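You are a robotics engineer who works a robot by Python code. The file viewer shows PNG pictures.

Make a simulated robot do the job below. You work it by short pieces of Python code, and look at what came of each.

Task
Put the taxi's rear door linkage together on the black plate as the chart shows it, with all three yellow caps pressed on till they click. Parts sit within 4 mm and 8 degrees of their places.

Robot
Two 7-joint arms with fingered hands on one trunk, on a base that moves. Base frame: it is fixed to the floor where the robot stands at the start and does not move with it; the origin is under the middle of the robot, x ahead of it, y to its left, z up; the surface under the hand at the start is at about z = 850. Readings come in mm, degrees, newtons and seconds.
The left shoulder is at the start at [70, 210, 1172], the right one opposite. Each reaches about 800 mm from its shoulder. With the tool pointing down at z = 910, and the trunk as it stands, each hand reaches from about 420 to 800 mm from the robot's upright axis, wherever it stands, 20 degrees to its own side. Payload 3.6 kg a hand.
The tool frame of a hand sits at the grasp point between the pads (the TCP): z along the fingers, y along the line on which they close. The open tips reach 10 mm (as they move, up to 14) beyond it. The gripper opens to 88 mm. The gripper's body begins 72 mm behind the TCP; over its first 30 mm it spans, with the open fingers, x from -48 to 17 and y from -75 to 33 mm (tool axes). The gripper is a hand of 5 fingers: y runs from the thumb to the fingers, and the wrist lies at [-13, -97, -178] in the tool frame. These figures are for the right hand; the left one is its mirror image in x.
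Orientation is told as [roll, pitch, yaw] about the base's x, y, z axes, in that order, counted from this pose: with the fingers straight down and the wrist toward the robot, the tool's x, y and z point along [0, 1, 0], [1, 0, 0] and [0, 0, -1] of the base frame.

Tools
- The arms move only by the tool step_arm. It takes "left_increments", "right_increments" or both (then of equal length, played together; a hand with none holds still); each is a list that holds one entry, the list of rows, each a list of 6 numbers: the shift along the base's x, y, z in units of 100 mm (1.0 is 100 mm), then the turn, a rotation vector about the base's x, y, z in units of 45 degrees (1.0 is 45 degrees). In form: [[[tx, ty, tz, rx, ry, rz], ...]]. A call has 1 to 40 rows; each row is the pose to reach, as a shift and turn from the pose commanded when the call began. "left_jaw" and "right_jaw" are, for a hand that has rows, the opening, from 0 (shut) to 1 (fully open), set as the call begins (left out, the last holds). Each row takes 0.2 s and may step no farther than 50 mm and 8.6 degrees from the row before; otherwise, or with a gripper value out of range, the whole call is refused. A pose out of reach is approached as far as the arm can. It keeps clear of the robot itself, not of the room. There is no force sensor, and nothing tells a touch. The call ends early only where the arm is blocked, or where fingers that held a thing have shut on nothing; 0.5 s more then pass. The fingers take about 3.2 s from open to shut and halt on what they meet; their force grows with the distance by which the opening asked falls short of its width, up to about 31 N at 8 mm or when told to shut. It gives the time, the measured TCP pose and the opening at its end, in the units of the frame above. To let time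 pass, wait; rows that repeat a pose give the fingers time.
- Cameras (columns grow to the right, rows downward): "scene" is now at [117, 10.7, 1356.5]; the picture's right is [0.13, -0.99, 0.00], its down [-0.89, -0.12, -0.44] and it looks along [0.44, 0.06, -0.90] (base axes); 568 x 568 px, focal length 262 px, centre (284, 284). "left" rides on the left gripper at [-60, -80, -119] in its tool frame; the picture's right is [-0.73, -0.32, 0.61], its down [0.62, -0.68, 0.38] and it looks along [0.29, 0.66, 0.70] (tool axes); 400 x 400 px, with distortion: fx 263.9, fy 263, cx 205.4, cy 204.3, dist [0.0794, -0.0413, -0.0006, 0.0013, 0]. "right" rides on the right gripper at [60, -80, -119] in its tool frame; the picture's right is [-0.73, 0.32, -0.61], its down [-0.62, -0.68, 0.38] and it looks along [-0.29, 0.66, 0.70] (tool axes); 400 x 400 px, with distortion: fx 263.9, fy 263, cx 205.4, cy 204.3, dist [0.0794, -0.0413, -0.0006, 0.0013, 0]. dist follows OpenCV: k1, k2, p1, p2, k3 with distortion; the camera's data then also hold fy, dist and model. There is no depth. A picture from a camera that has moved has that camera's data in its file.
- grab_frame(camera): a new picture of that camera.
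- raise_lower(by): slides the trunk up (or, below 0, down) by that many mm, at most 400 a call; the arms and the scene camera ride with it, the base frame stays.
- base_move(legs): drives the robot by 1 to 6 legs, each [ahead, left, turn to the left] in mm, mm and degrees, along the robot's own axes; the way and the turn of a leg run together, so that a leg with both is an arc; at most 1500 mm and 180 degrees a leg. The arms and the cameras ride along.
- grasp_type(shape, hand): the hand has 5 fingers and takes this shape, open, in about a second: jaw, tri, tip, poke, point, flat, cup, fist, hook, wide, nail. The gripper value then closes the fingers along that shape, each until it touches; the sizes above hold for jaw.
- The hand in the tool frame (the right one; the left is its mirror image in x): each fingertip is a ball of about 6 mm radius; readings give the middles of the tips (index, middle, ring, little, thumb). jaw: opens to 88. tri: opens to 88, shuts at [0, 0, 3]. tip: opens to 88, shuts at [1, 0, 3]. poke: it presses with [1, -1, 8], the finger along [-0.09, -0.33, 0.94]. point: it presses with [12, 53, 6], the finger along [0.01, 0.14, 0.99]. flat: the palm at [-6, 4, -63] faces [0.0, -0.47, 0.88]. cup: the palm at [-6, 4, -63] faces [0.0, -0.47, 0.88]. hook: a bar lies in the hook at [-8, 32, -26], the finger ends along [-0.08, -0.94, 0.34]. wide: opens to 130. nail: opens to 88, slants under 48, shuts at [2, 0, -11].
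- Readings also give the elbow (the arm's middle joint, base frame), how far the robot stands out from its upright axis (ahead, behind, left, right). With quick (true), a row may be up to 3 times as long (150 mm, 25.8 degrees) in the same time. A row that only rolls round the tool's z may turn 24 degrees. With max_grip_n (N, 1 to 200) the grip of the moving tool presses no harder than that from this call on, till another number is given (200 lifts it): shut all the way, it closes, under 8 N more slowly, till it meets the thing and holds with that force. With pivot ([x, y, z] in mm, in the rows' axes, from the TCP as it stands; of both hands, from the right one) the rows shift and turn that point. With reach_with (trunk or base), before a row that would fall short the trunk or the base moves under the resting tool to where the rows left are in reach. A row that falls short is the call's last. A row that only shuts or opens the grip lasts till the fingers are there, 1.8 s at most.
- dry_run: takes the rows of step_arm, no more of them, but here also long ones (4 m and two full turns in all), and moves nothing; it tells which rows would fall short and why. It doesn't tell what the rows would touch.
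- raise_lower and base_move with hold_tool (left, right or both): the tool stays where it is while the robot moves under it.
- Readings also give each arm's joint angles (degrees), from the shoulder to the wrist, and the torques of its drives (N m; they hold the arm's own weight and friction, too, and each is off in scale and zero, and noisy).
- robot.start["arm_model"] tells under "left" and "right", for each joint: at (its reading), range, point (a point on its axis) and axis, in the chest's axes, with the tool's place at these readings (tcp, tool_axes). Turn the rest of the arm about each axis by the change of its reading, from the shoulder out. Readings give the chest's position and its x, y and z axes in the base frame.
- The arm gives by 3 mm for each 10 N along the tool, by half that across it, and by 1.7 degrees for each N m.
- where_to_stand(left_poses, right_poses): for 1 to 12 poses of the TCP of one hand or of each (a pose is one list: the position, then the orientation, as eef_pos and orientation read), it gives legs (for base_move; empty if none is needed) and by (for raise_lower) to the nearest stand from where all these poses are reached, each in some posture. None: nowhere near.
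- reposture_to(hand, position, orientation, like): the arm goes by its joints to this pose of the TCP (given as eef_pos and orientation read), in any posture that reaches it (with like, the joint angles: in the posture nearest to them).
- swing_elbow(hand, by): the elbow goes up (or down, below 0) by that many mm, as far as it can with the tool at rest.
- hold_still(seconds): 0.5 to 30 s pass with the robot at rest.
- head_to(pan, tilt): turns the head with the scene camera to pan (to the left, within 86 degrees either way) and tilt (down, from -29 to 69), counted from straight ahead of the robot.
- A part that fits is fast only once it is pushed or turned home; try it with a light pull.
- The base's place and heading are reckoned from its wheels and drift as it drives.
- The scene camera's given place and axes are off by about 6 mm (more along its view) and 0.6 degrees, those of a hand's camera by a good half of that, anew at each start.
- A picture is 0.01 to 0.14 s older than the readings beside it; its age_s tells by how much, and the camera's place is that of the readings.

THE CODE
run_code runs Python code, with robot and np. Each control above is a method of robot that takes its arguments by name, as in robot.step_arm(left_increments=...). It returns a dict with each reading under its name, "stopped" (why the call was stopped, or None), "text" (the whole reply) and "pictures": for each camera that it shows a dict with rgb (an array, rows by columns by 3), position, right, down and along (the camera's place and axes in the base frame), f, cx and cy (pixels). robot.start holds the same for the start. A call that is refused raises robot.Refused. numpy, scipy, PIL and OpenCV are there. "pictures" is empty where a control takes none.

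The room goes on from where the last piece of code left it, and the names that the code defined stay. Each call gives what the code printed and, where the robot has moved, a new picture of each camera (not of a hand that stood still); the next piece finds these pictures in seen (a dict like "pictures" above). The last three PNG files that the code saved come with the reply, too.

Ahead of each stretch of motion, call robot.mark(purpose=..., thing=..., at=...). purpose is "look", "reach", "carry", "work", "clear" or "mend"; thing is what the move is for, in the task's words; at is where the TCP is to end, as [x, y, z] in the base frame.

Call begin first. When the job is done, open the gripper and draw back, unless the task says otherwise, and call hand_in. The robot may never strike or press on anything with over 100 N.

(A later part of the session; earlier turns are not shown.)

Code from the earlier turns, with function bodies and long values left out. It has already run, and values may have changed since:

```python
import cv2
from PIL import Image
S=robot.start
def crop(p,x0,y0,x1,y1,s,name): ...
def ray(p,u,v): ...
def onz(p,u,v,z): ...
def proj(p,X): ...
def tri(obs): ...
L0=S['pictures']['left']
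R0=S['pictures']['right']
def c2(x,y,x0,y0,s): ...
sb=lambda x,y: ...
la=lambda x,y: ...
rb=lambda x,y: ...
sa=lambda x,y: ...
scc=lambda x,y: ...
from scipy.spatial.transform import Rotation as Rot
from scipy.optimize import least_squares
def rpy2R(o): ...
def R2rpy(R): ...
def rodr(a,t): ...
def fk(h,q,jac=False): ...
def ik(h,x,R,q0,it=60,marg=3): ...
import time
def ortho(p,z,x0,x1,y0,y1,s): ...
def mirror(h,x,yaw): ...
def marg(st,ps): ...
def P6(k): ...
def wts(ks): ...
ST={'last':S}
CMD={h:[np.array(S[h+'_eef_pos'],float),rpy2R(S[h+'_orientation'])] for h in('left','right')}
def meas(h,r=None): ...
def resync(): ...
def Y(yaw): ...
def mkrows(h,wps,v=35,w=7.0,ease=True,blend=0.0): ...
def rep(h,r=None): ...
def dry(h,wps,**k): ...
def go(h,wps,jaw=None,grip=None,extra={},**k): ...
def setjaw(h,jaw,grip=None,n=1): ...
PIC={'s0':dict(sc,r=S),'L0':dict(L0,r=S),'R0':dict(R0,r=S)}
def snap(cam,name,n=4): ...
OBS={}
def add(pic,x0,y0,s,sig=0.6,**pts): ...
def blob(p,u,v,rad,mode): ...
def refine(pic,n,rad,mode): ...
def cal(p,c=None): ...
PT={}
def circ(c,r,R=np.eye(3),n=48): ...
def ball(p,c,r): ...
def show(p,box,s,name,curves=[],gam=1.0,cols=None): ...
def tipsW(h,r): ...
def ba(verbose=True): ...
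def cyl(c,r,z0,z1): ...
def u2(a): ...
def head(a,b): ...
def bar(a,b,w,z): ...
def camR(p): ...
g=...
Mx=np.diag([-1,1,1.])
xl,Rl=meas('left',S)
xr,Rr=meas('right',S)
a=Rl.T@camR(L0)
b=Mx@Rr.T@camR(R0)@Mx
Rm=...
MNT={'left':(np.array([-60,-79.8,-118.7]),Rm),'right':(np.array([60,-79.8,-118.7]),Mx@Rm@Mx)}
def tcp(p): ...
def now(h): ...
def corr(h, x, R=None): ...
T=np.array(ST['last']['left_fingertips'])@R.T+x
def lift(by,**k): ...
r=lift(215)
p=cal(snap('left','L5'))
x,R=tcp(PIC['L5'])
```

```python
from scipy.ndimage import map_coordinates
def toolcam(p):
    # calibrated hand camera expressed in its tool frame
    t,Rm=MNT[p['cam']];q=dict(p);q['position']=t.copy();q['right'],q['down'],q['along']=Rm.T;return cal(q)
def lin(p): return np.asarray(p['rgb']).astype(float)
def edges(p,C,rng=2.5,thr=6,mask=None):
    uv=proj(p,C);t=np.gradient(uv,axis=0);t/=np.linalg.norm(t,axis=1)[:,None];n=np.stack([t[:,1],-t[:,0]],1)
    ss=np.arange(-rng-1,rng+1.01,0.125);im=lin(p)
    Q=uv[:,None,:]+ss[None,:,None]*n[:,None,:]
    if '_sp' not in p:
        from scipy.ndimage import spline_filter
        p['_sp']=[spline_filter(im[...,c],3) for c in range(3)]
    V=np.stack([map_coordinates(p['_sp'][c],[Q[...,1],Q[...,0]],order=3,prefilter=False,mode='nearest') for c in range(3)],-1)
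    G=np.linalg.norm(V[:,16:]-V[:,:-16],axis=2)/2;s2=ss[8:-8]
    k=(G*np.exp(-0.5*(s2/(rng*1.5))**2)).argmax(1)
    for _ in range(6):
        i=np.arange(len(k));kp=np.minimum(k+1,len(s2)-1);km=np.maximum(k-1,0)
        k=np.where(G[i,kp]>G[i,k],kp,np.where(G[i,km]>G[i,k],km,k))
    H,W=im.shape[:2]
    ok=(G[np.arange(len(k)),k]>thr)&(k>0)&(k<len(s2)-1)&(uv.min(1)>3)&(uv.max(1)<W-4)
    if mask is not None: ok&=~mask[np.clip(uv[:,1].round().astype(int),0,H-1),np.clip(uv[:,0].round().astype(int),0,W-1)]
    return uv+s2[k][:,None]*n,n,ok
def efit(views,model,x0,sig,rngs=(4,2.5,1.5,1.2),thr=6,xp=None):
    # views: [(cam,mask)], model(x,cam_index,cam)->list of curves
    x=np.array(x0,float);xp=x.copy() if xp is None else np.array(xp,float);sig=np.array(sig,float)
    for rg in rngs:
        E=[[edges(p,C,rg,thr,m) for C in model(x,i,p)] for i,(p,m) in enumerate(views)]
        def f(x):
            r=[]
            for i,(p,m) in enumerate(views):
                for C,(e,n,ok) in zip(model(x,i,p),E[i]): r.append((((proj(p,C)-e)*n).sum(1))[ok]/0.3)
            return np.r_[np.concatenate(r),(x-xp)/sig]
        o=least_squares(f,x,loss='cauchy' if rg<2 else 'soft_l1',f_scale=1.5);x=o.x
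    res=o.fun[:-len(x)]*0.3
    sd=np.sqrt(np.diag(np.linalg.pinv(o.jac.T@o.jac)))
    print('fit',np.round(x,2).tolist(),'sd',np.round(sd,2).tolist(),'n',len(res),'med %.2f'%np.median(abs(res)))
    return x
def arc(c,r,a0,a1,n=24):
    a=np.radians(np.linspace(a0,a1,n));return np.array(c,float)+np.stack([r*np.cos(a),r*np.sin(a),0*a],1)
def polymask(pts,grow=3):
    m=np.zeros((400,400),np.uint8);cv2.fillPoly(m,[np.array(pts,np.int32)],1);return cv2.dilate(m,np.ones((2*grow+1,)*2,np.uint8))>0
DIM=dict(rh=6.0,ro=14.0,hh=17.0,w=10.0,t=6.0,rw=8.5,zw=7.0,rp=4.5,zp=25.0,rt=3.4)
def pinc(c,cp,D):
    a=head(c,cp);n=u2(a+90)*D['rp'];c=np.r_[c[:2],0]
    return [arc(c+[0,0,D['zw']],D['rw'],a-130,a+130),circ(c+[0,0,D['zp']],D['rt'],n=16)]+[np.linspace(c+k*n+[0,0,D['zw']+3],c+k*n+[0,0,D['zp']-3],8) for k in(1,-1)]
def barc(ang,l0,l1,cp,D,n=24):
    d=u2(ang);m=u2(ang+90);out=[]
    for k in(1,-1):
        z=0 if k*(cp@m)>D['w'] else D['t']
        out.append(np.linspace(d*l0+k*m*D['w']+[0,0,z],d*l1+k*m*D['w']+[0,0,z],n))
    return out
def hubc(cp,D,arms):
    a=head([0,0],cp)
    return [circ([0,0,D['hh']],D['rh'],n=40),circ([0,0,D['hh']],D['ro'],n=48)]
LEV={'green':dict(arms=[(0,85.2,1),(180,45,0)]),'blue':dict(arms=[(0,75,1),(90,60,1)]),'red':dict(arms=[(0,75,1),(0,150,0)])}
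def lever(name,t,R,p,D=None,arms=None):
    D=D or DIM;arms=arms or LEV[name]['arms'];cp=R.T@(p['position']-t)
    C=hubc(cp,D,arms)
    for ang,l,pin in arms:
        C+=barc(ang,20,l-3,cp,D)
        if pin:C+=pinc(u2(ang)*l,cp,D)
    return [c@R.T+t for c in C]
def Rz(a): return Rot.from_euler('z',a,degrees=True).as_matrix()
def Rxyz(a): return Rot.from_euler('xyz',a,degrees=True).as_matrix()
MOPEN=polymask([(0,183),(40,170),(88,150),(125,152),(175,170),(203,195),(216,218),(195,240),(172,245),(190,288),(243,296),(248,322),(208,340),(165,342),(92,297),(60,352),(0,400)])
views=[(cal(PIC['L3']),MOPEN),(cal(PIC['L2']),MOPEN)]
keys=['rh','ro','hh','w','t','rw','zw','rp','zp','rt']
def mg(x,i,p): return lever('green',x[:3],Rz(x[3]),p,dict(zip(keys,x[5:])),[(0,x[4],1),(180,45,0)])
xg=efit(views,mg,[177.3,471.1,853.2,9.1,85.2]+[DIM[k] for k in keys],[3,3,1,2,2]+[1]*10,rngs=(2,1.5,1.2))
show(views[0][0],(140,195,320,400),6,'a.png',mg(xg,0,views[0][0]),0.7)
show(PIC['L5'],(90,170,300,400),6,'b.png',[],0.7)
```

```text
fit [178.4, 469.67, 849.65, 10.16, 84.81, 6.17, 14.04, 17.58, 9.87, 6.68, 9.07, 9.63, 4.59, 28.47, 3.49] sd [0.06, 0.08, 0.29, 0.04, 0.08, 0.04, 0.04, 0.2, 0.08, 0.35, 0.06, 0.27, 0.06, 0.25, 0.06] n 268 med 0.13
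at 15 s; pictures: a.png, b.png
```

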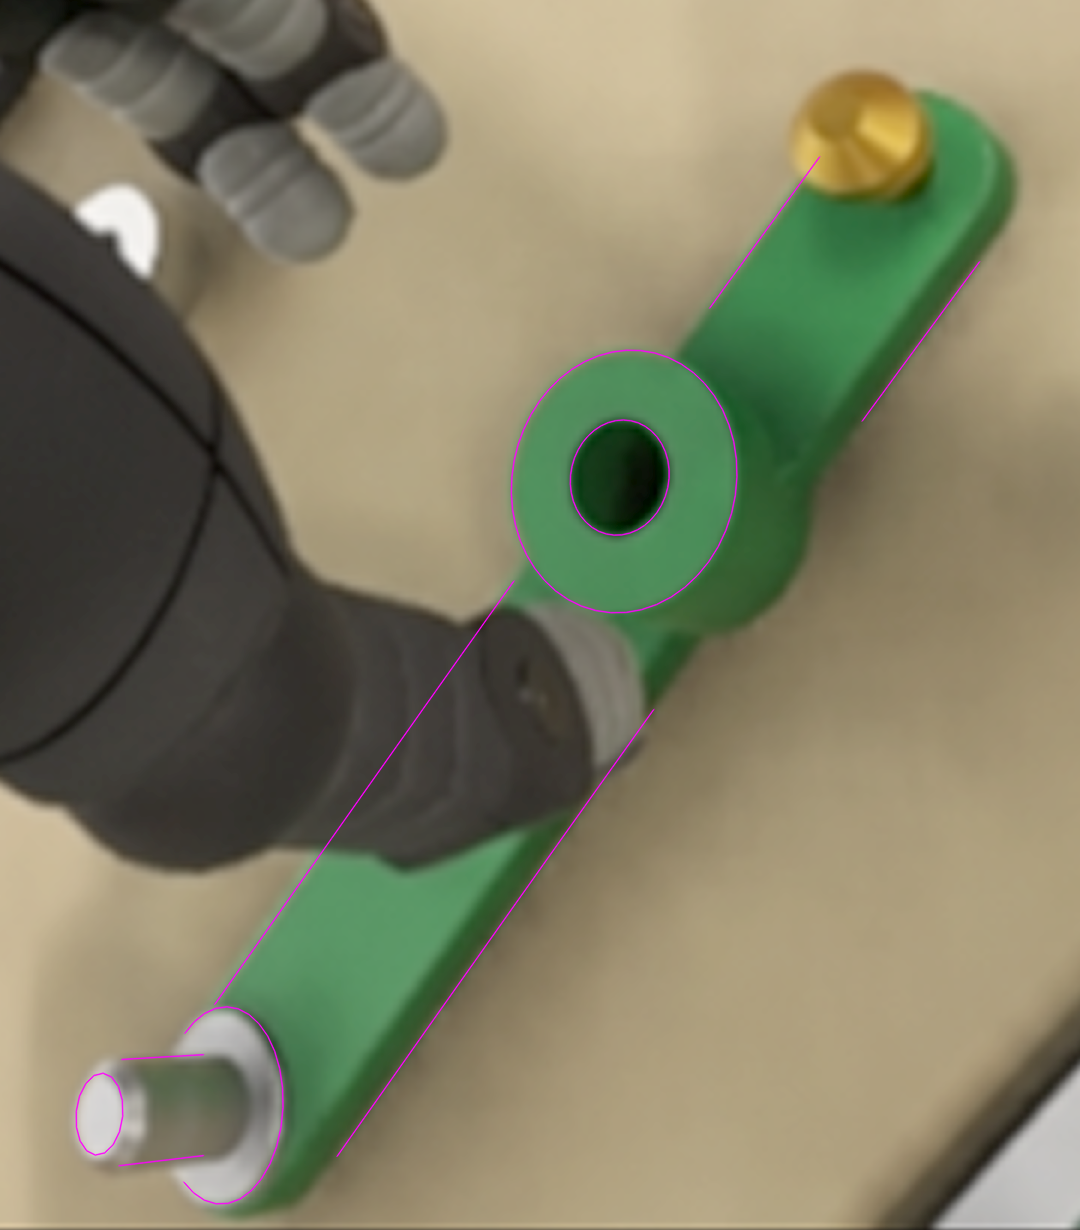

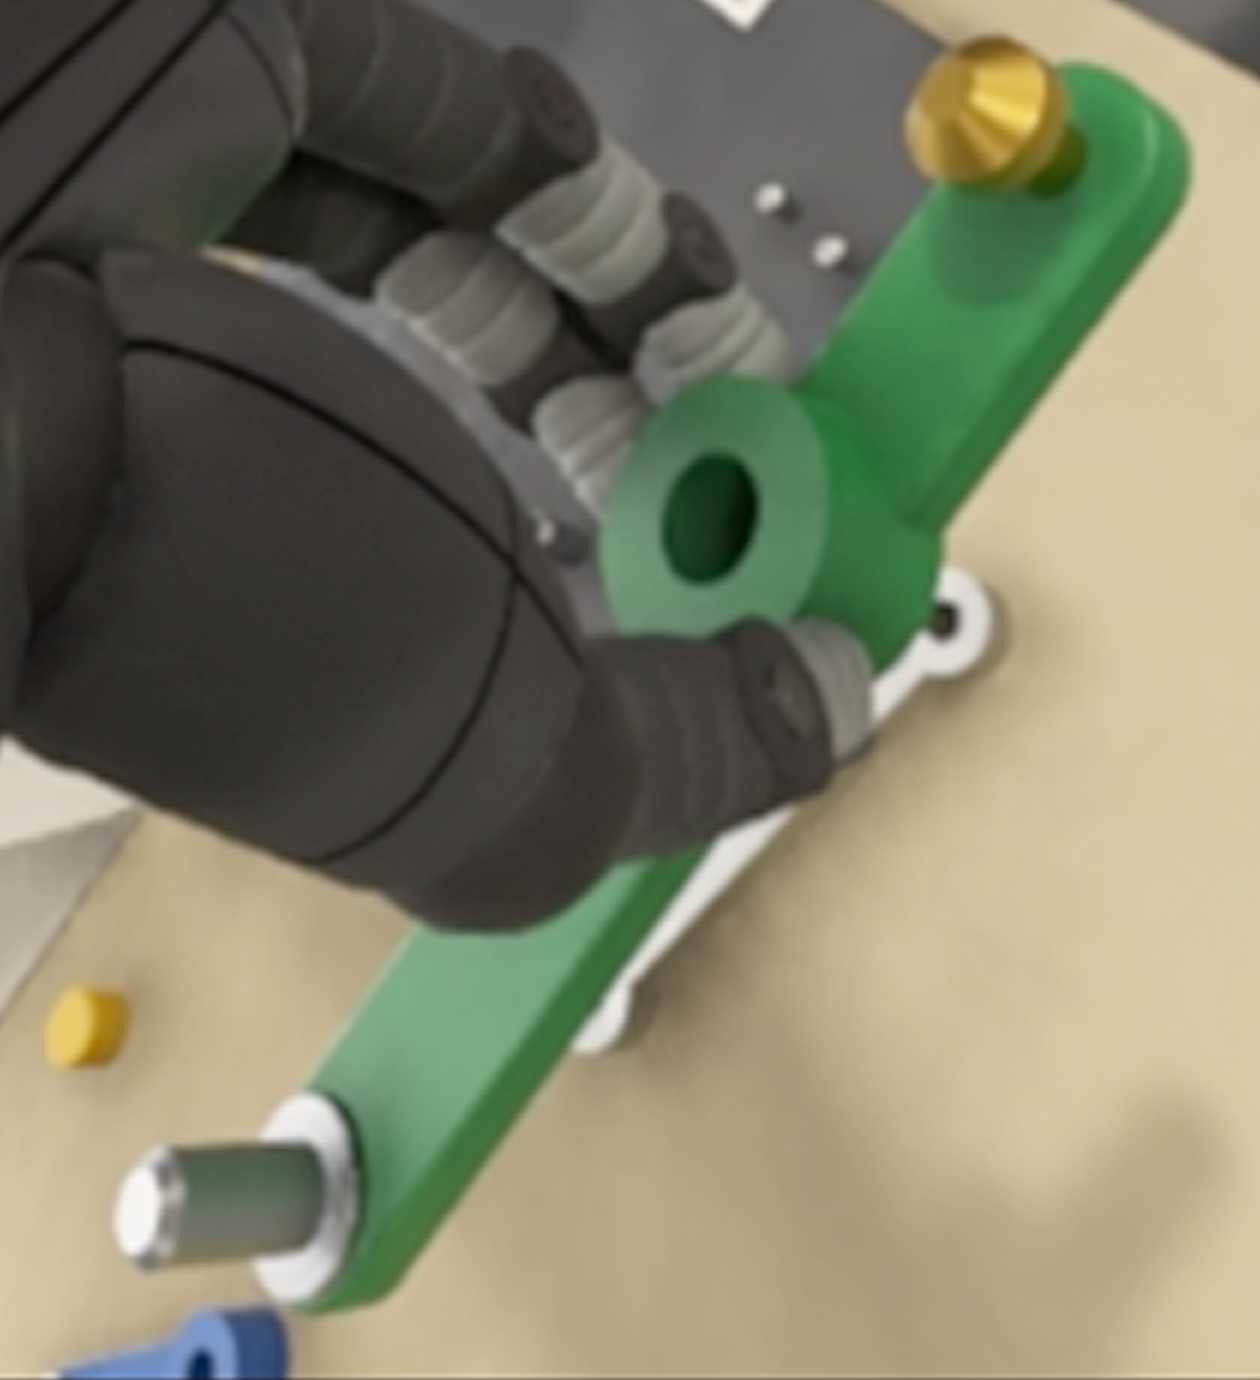

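```python
def hubc(cp,D,arms):
    a=head([0,0],cp)
    C=[circ([0,0,D['hh']],D['rh'],n=40),circ([0,0,D['hh']],D['ro'],n=48)]
    return C
def hubbot(t,R,a0,a1,D): return [arc([0,0,0],D['ro'],a0,a1,12)@R.T+t]
MHUB=polymask([(0,183),(40,170),(88,150),(125,152),(178,178),(208,202),(212,222),(187,245),(184,262),(190,276),(228,272),(237,290),(228,303),(190,320),(165,327),(92,297),(60,352),(0,400)],2)
views=[(cal(PIC['L3']),MOPEN),(cal(PIC['L2']),MOPEN),(cal(PIC['L1']),MOPEN),(cal(PIC['L4']),MHUB),(cal(PIC['L5']),MHUB),(cal(PIC['L2']),MOPEN),(cal(PIC['L0']),None)]
D0=dict(zip(keys,xg[5:]));D0['t']=7.5
def pfit(p,pts,uvs,x0,sig):
    f=lambda x:np.r_[(proj(p,np.array(pts)@Rxyz(x[3:]).T+x[:3])-uvs).ravel()/0.3,(x-x0)/sig]
    return least_squares(f,x0).x
x5,R5=tcp(PIC['L5']);pts=[[0,0,17.6],[84.8,0,28.5],[84.8,0,9.6]]
i5=pfit(views[4][0],pts,[c2(711,518,90,170,6),c2(141,1209,90,170,6),c2(305,1198,90,170,6)],np.r_[x5-[0,0,14],0,0,9],np.r_[3,3,2,10,10,10])
i4=pfit(views[3][0],pts,[c2(711,519,90,170,6),c2(84,1238,90,170,6),c2(245,1222,90,170,6)],np.r_[176,470,850,0,0,9],np.r_[3,3,1,2,2,10])
print(i4,i5)
def mall(x,i,p):
    D=dict(zip(keys,x[:10]));A=[(0,x[10],1),(180,45,0)]
    if i==0: return lever('green',x[11:14],Rz(x[14]),p,D,A)+hubbot(x[11:14],Rz(x[14]),60,130,D)
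    if i==1: return lever('green',x[11:14],Rz(x[14]),p,D,A)
    if i==2: return lever('green',np.r_[x[15:17],x[13]],Rz(x[17]),p,D,A)
    if i==3: return lever('green',x[18:21],Rxyz(x[21:24]),p,D,A)+hubbot(x[18:21],Rxyz(x[21:24]),85,130,D)
    if i==4: return lever('green',x[24:27],Rxyz(x[27:30]),p,D,A)+hubbot(x[24:27],Rxyz(x[27:30]),85,130,D)
    B=[(0,x[33],1),(90,x[34],1)]
    return lever('blue',np.r_[x[30:32],x[13]],Rz(x[32]),p,D,B)+hubbot(np.r_[x[30:32],x[13]],Rz(x[32]),145,290,D)
x0=np.r_[[D0[k] for k in keys],84.8,178.2,470,850.5,10,248,440,11.5,i4,i5,504,378.5,-24.5,75.5,60]
xa=efit(views,mall,x0,[1]*10+[2]+[3]*24,rngs=(3,2,1.5,1.2))
print(dict(zip(keys,xa[:10].round(2).tolist())))
ims=[show(views[i][0],b,sc_,None,mall(xa,i,views[i][0]),0.7) for i,b,sc_ in((4,(90,170,320,400),3),(2,(285,262,400,377),6),(5,(20,280,135,395),6),(6,(240,155,355,270),6))]
Image.fromarray(np.vstack([np.hstack(ims[:2]),np.hstack(ims[2:])])).save('a.png')
```

```text
[176.6 470.2 848.8  -1.5  -0.4   7.8] [ 177.6  470.8 1061.9    3.1    4.3    6.8]
fit [6.09, 13.98, 17.23, 9.73, 6.9, 8.76, 9.19, 4.82, 27.23, 3.47, 84.45, 177.85, 470.67, 851.86, 9.7, 248.28, 441.81, 10.78, 175.36, 472.68, 851.88, 0.64, 0.38, 6.84, 176.13, 472.91, 1066.13, 1.56, 5.22, 5.62, 504.08, 378.36, -23.8, 74.71, 59.15] sd [0.02, 0.03, 0.09, 0.03, 0.12, 0.03, 0.1, 0.02, 0.1, 0.03, 0.06, 0.04, 0.05, 0.11, 0.04, 0.05, 0.07, 0.07, 0.13, 0.18, 0.3, 0.18, 0.14, 0.09, 0.14, 0.2, 0.34, 0.19, 0.15, 0.1, 0.09, 0.08, 0.08, 0.17, 0.1] n 1208 med 0.18
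{'rh': 6.09, 'ro': 13.98, 'hh': 17.23, 'w': 9.73, 't': 6.9, 'rw': 8.76, 'zw': 9.19, 'rp': 4.82, 'zp': 27.23, 'rt': 3.47}
at 15 s; pictures: a.png
```

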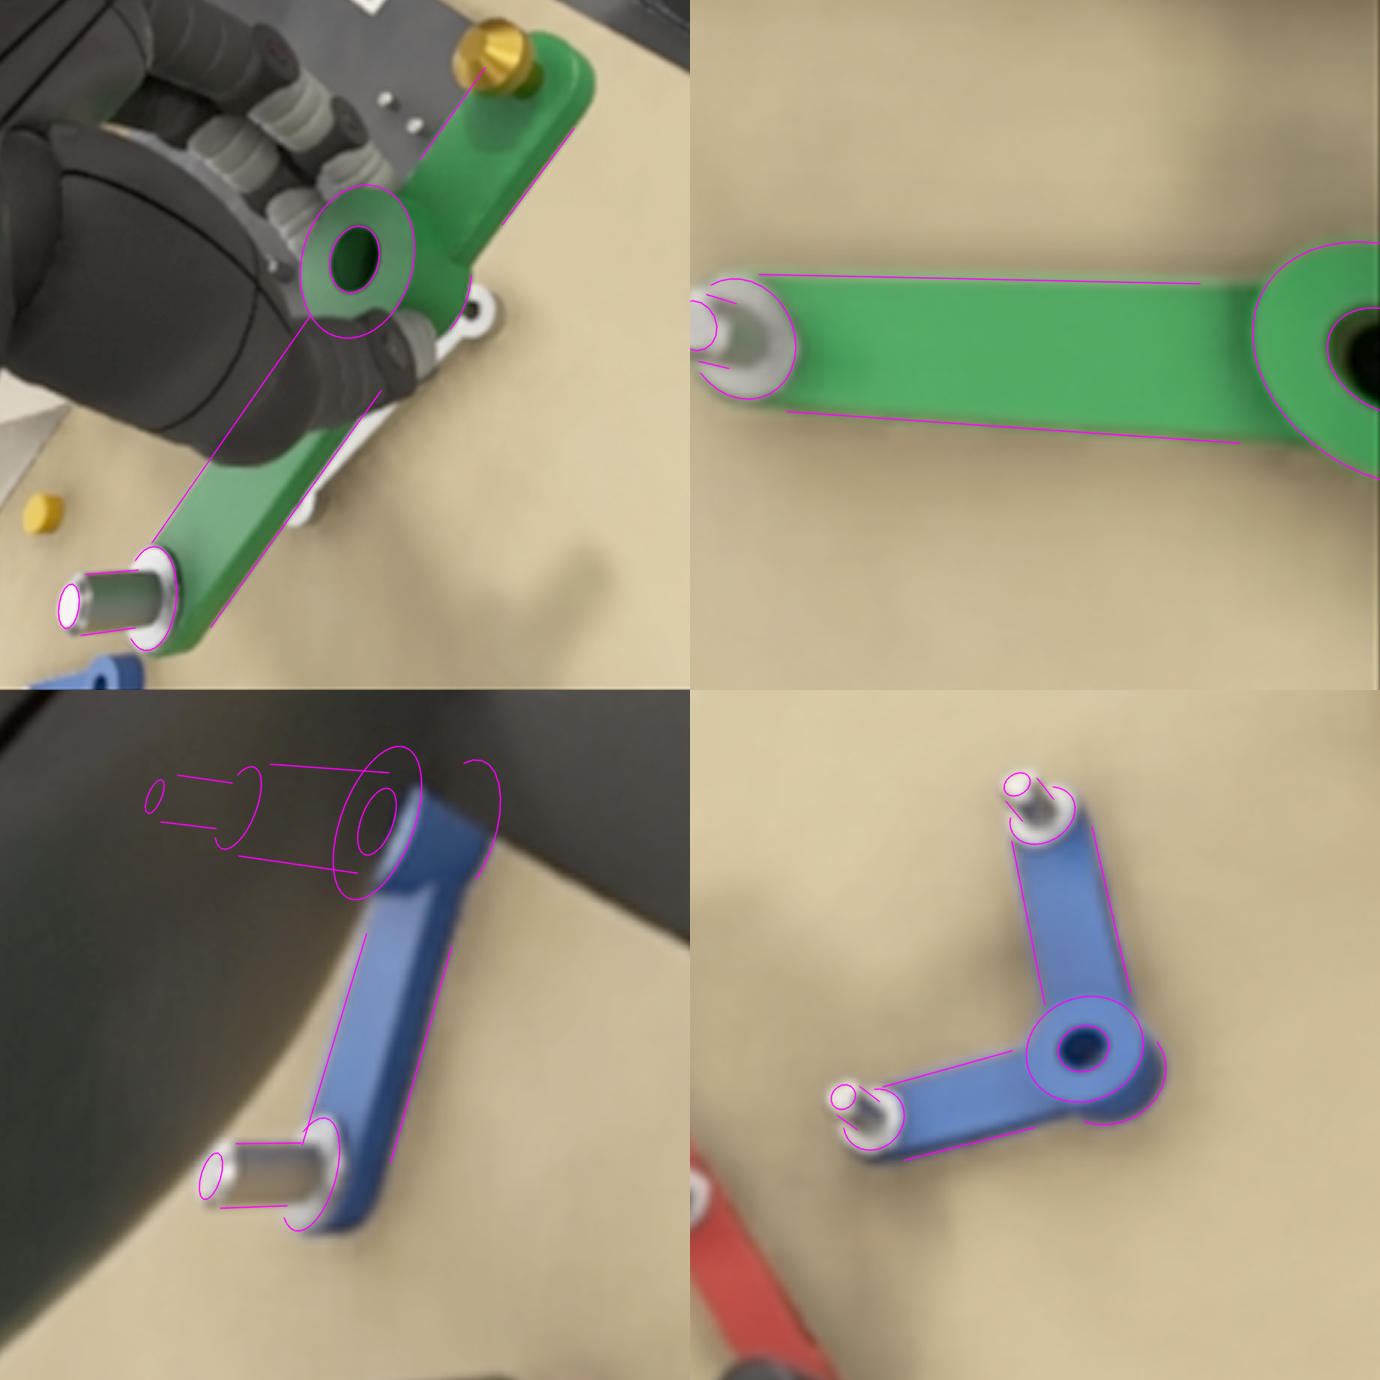

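```python
DIM=dict(zip(keys,xa[:10].tolist()));LEV['green']['arms']=[(0,xa[10],1),(180,45,0)];LEV['blue']['arms']=[(0,74.7,1),(90,59.3,1)];ZT=xa[13]
IH=[R5.T@(xa[24:27]-x5),R5.T@Rxyz(xa[27:30])];print(IH[0])
def toolfor(t,R,IH):
    Rt=R@IH[1].T;return np.array(t,float)-Rt@IH[0],Rt
def inhand(name,pic,IH,mask,box=(90,170,320,400),rngs=(5,3,2,1.2),bot=(85,130)):
    q=toolcam(PIC[pic])
    def m(x,i,p):
        t=x[:3];R=IH[1]@Rxyz(x[3:]);return lever(name,t,R,p)+(hubbot(t,R,*bot,DIM) if bot else [])
    x=efit([(q,mask)],m,np.r_[IH[0],0,0,0],[1.5,1.5,1.0,5,5,5],rngs=rngs)
    show(q,box,5,'a.png',m(x,0,q),0.7)
    return [x[:3],IH[1]@Rxyz(x[3:])]
def partpose(pic,IH):
    x,R=tcp(PIC[pic]);t=x+R@IH[0];e=Rot.from_matrix(R@IH[1]).as_euler('xyz',degrees=True);print('part',t,e);return t,R@IH[1]
PH=5.4
tx,tR=toolfor([211.4,-126.2,940],Rz(PH+90),IH);print(tx,R2rpy(tR))
wp=[([280,200,1010],-70),([255,-40,972],-32),(tx,tR)]
dry('left',wp+[(tx-[0,0,81],tR)],blend=2,v=42)
```

```text
[-2.4 -0.9 11.9]
[ 212.5 -125.1  952. ] [  5.3  -0.  -10.5]
21 rows: every row is in reach
left fingertips at the last pose, as now bent (base frame): [[225.0, -136.0, 866.0], [225.0, -121.0, 868.0], [209.0, -110.0, 927.0], [210.0, -100.0, 932.0], [194.0, -123.0, 868.0]]
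at 15 s; pictures: scene
```

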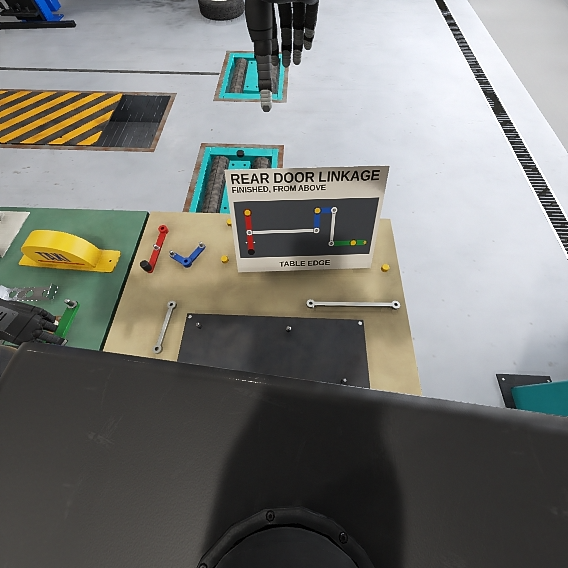

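```python
r=go('left',wp,blend=2,v=42);print(r['left_fingertips'])
time.sleep(0.4)
p=cal(snap('left','L6'));s=snap('scene','s6');x,R=tcp(PIC['L6']);print(x,R2rpy(R))
IH=inhand('green','L6',IH,MHUB);partpose('L6',IH)
def postc(c): return cyl(c,4,c[2],c[2])+cyl(c,5.5,c[2]-10,c[2]-28.5)
show(p,(220,240,300,320),12,'b.png',postc(PT['postC']),0.6)
```

```text
t 19.9 stopped None | left [ 211.6 -122.6  950.4] [  5.3  -0.2 -11.1] cmd [ 212.5 -125.1  952. ] [  5.3  -0.  -10.5] w 17.8
   q [-18.6  -5.8 -67.1 104.6 -51.2 -80.8  48. ] tq [-0.03, -4.96, -1.06, 7.51, -0.5, 0.38, -0.04] elb [ -19.   152.4 1096.2] chest [   2.1   -1.1 1386.8]
[[-8.5, 15.3, 2.5], [7.9, 14.3, 3.2], [21.2, -4.2, -55.7], [30.4, -5.6, -59.0], [-0.2, -16.7, 2.0]]
[ 210.3 -122.9  949.4] [  5.3  -0.2 -11. ]
fit [-2.45, -0.58, 12.48, 0.11, 0.44, -0.7] sd [0.13, 0.12, 0.21, 0.16, 0.1, 0.07] n 200 med 0.14
part [ 209.5 -124.   936.8] [-0.   0.4 94.2]
at 20 s; pictures: scene, left, a.png, b.png
```

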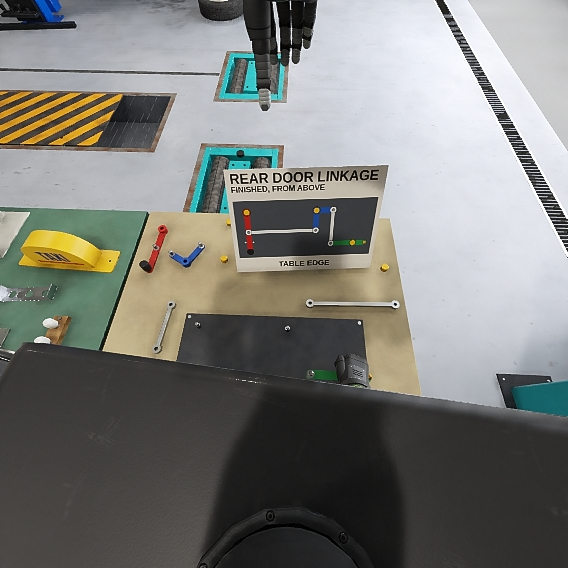

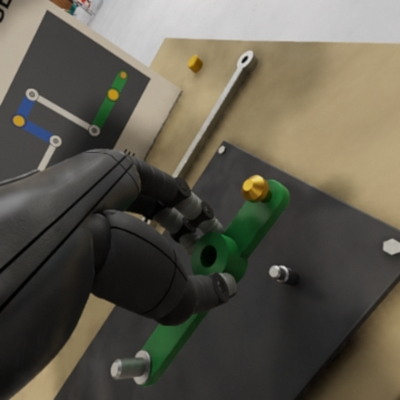

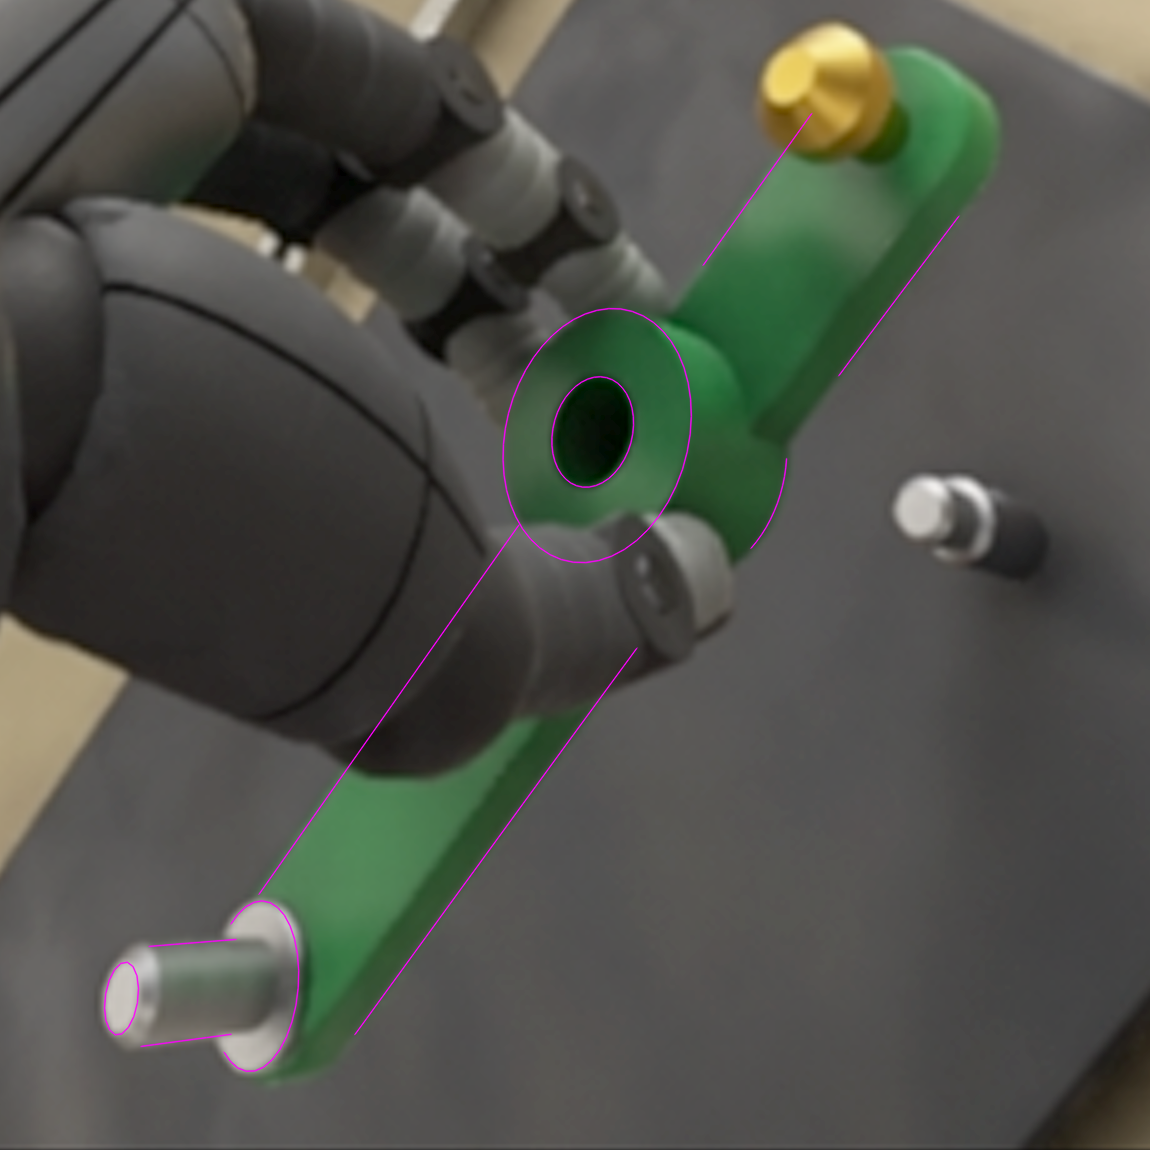

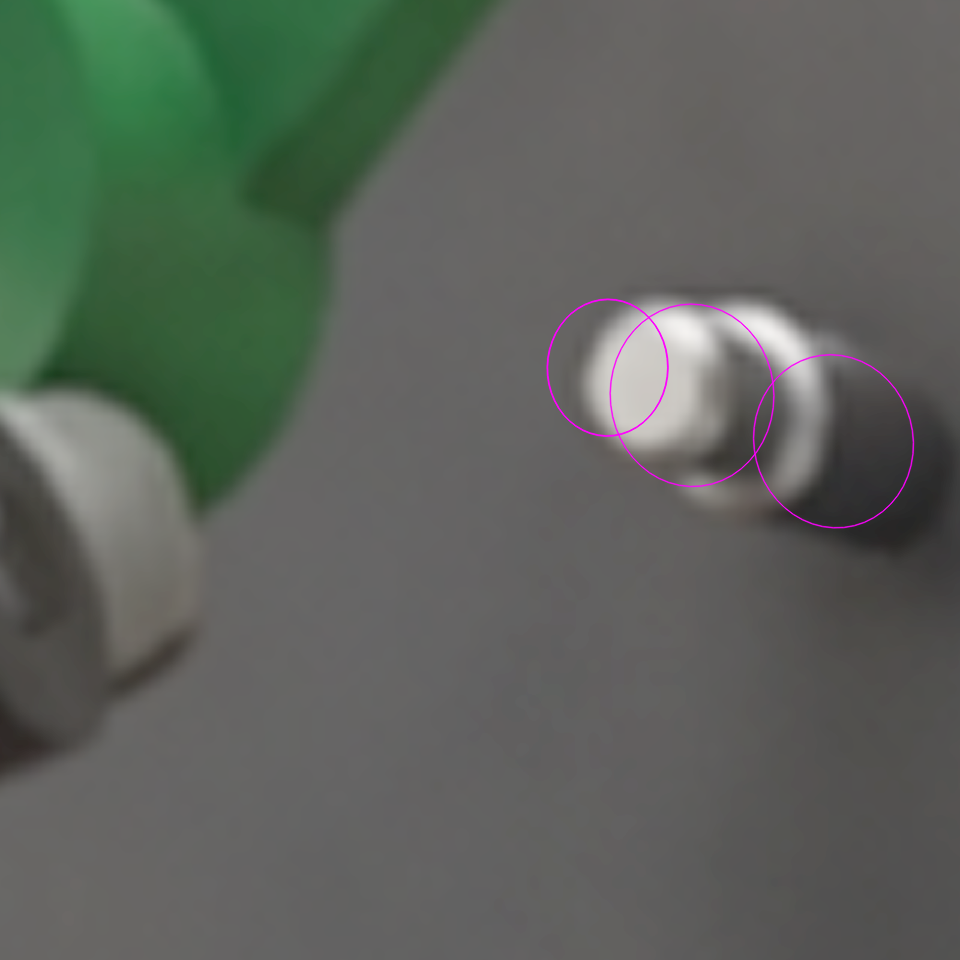

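```python
def auto(pic,specs,sig=0.25):
    p=cal(PIC[pic])
    for n,uv,rad,mode in specs:
        u,v=proj(p,PT[n])[0] if uv is None else uv
        for _ in range(2): a,b,d,t=blob(p,u,v,rad,mode);du=(a-u,b-v);u,v=a,b
        pr=np.round(np.array([u,v])-proj(p,PT[n])[0],1) if n in PT else ''
        print(n,round(u,1),round(v,1),'d',round(d,1),'BAD' if t else '',pr)
        if not t: OBS[(pic,n)]=(u,v,sig)
auto('L6',[('boltFR',(221,149),7,'b'),('l2b',(246,59),6,'d'),('chb',(18.5,121),10,'y'),('chc',(113,95),9,'y')])
add('L6',220,240,12,sig=0.3,postC=(637,386))
add('L6',0,0,1,chg=(93.7,130),chbl=(55,141))
add('s0',120,230,3,boltNR=(843,484));add('L6',0,0,1,boltNR=(391.5,246))
auto('L5',[('l1b',(247,273),8,'d')],0.6)
add('L5',90,170,6,st2=(770,197),st1=(829,251),cap1=(68,1028))
ba()
p=cal(PIC['L6'])
show(p,(0,20,280,180),5,'a.png',[circ(PT[n],2) for n in('cap2','l2b','boltFR','plFR','chg','chb','chc','chbl')],0.7)
```

```text
boltFR 221.0 149.2 d 6.6  [ 2.7 -0.7]
l2b 244.3 59.1 d 5.5  [ 2.8 -1.1]
chb 18.3 120.5 d 10.8  [ 1.4 -0.5]
chc 112.7 94.1 d 11.5  [ 1.6 -0.7]
l1b 242.4 271.2 d 13.2 BAD [-4.2 -1.9]
left [-0.91, -1.27, 1.82, 0.24, 0.15, 0.04] [0.4, 0.48, 0.6, 0.08, 0.07, 0.07]
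right [1.15, 1.76, 0.79, -0.4, 0.09, 0.13] [1.4, 1.43, 1.07, 0.19, 0.19, 0.14]
scene [-1.86, -0.16, -8.41, 0.01, -0.01, 0.11] [1.42, 1.35, 0.99, 0.14, 0.12, 0.08]
L0 rms 0.22 [0.08, -0.02, -0.08, -0.01, 0.02, -0.02] []
L1 rms 0.23 [-0.0, 0.0, 0.0, -0.0, 0.01, 0.02] []
L2 rms 0.17 [-0.06, 0.23, 0.17, -0.07, 0.03, 0.02] []
L3 rms 0.52 [0.17, -0.13, -0.03, 0.05, 0.0, -0.01] [('postC', [-1.0, -1.1]), ('postB', [-1.0, -0.5])]
L5 rms 0.14 [-0.02, -0.01, 0.01, 0.0, -0.01, -0.0] []
L6 rms 0.11 [-0.17, -0.06, -0.05, 0.02, -0.06, -0.01] []
R0 rms 0.19 [0.01, 0.02, 0.01, -0.01, 0.0, 0.0] []
s0 rms 0.22 [-0.01, -0.0, -0.01, 0.0, 0.0, 0.01] []
s2 rms 0.39 [0.01, 0.0, 0.0, -0.0, -0.0, -0.0] [('ghub', [-0.5, 1.2])]
bluehub [504.1 377.4 869.5] [0.8 0.6 1.2]
boltFL [327.9 313.1 864.3] [0.4 0.4 0.7]
boltFR [ 371.1 -170.9  864.2] [0.9 0.6 0.7]
boltNL [132.8 294.9 864.3] [0.5 0.9 0.7]
boltNR [ 176.2 -188.6  864.2] [0.6 0.6 0.7]
bp1 [529.1 431.7 877.2] [1.1 0.6 0.8]
bp2 [573.2 347.1 877.3] [1.3 0.9 0.9]
cap1 [531.4 260.  864.4] [1.2 0.8 1.3]
cap2 [ 567.3 -248.1  864.4] [1.6 1.7 1.4]
cap3 [679.8 276.3 864.4] [1.5 1.  1.3]
ghub [177.2 471.  869.5] [0.5 0.8 1.2]
gpin [261.4 484.5 877.6] [0.5 0.4 0.8]
gpin0 [331.7 457.1 877.2] [0.6 0.5 0.9]
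knob [464.8 487.4 893.9] [1.7 1.8 3. ]
l1a [357.3 378.7 863.6] [0.3 0.3 0.6]
l1b [227.6 377.  863.6] [0.4 0.4 0.6]
l2a [415.  -27.  863.7] [0.7 0.7 0.6]
l2b [ 442.3 -275.1  863.6] [1.1 0.8 0.6]
plFL [337.7 325.  859.9] [0.8 0.8 1.2]
plFR [ 383.4 -181.3  859.8] [1.4 1.5 1.2]
plNR [ 166.9 -202.4  859.8] [1.9 8.3 1.3]
postA [303.  277.3 887.9] [0.6 0.7 0.7]
postB [325.5  28.8 887.8] [1.  1.2 0.8]
postC [ 209.5 -126.9  887.8] [0.6 0.5 0.8]
redhub [619.7 493.8 869.5] [1.1 0.9 1.2]
redpin [545.3 490.9 877.3] [1.3 1.1 1. ]
st1 [187.3 282.2 873.5] [0.5 0.9 0.8]
st2 [190.  252.5 873.4] [0.6 1.  0.8]
at 20 s; pictures: a.png
```

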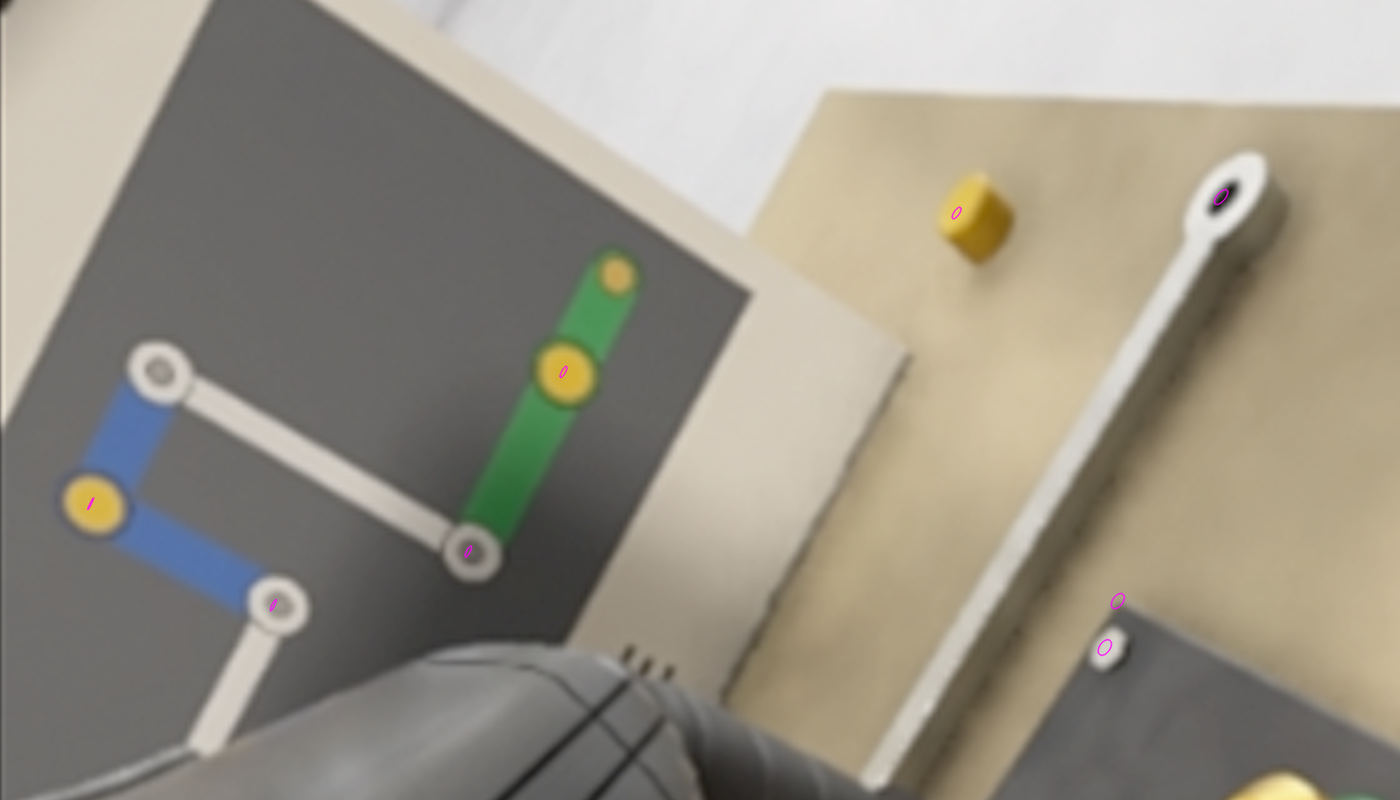

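```python
add('L6',0,20,5,cap2=(960,205))
IH=inhand('green','L6',IH,MHUB);partpose('L6',IH)
p=cal(PIC['L6']);print(onz(p,*OBS[('L6','postC')][:2],887.8))
PH=head(PT['boltFR'],PT['boltFL'])-90;print(PH,head(PT['boltNR'],PT['boltNL'])-90)
tx,tR=toolfor([209.4,-127.0,894],Rz(PH+90),IH)
r=go('left',[corr('left',tx,tR)],v=14)
time.sleep(0.4)
p=cal(snap('left','L7'))
IH=inhand('green','L7',IH,MHUB);partpose('L7',IH)
show(p,(180,20,400,300),5,'b.png',postc(PT['postC'])+[circ(PT[n],4) for n in('l2b','boltFR','boltNR')],0.6)
```

```text
fit [-2.62, -0.62, 12.32, 0.0, 0.05, -0.14] sd [0.13, 0.12, 0.21, 0.16, 0.1, 0.07] n 200 med 0.14
part [ 209.4 -124.2  936.9] [-0.   0.5 94. ]
[ 209.2 -127.1  887.8]
5.104369187923609 5.133812961213479
t 21.5 stopped None | left [ 211.9 -127.6  908.8] [ 5.4 -0.1 -9.9] cmd [ 212.5 -127.9  909.1] [ 5.8  0.1 -9.4] w 17.4
   q [-11.9  -3.8 -71.2  95.8 -47.2 -80.6  59.2] tq [0.61, -5.56, -0.71, 7.19, -0.48, 0.23, 0.04] elb [  15.4  161.1 1088.1] chest [   2.4   -1.  1386.7]
fit [-3.01, -0.84, 12.03, 0.25, 0.37, -0.32] sd [0.12, 0.12, 0.2, 0.15, 0.1, 0.07] n 194 med 0.12
part [ 208.4 -128.9  896.3] [ 0.1  0.8 94.9]
at 22 s; pictures: scene, left, a.png, b.png
```

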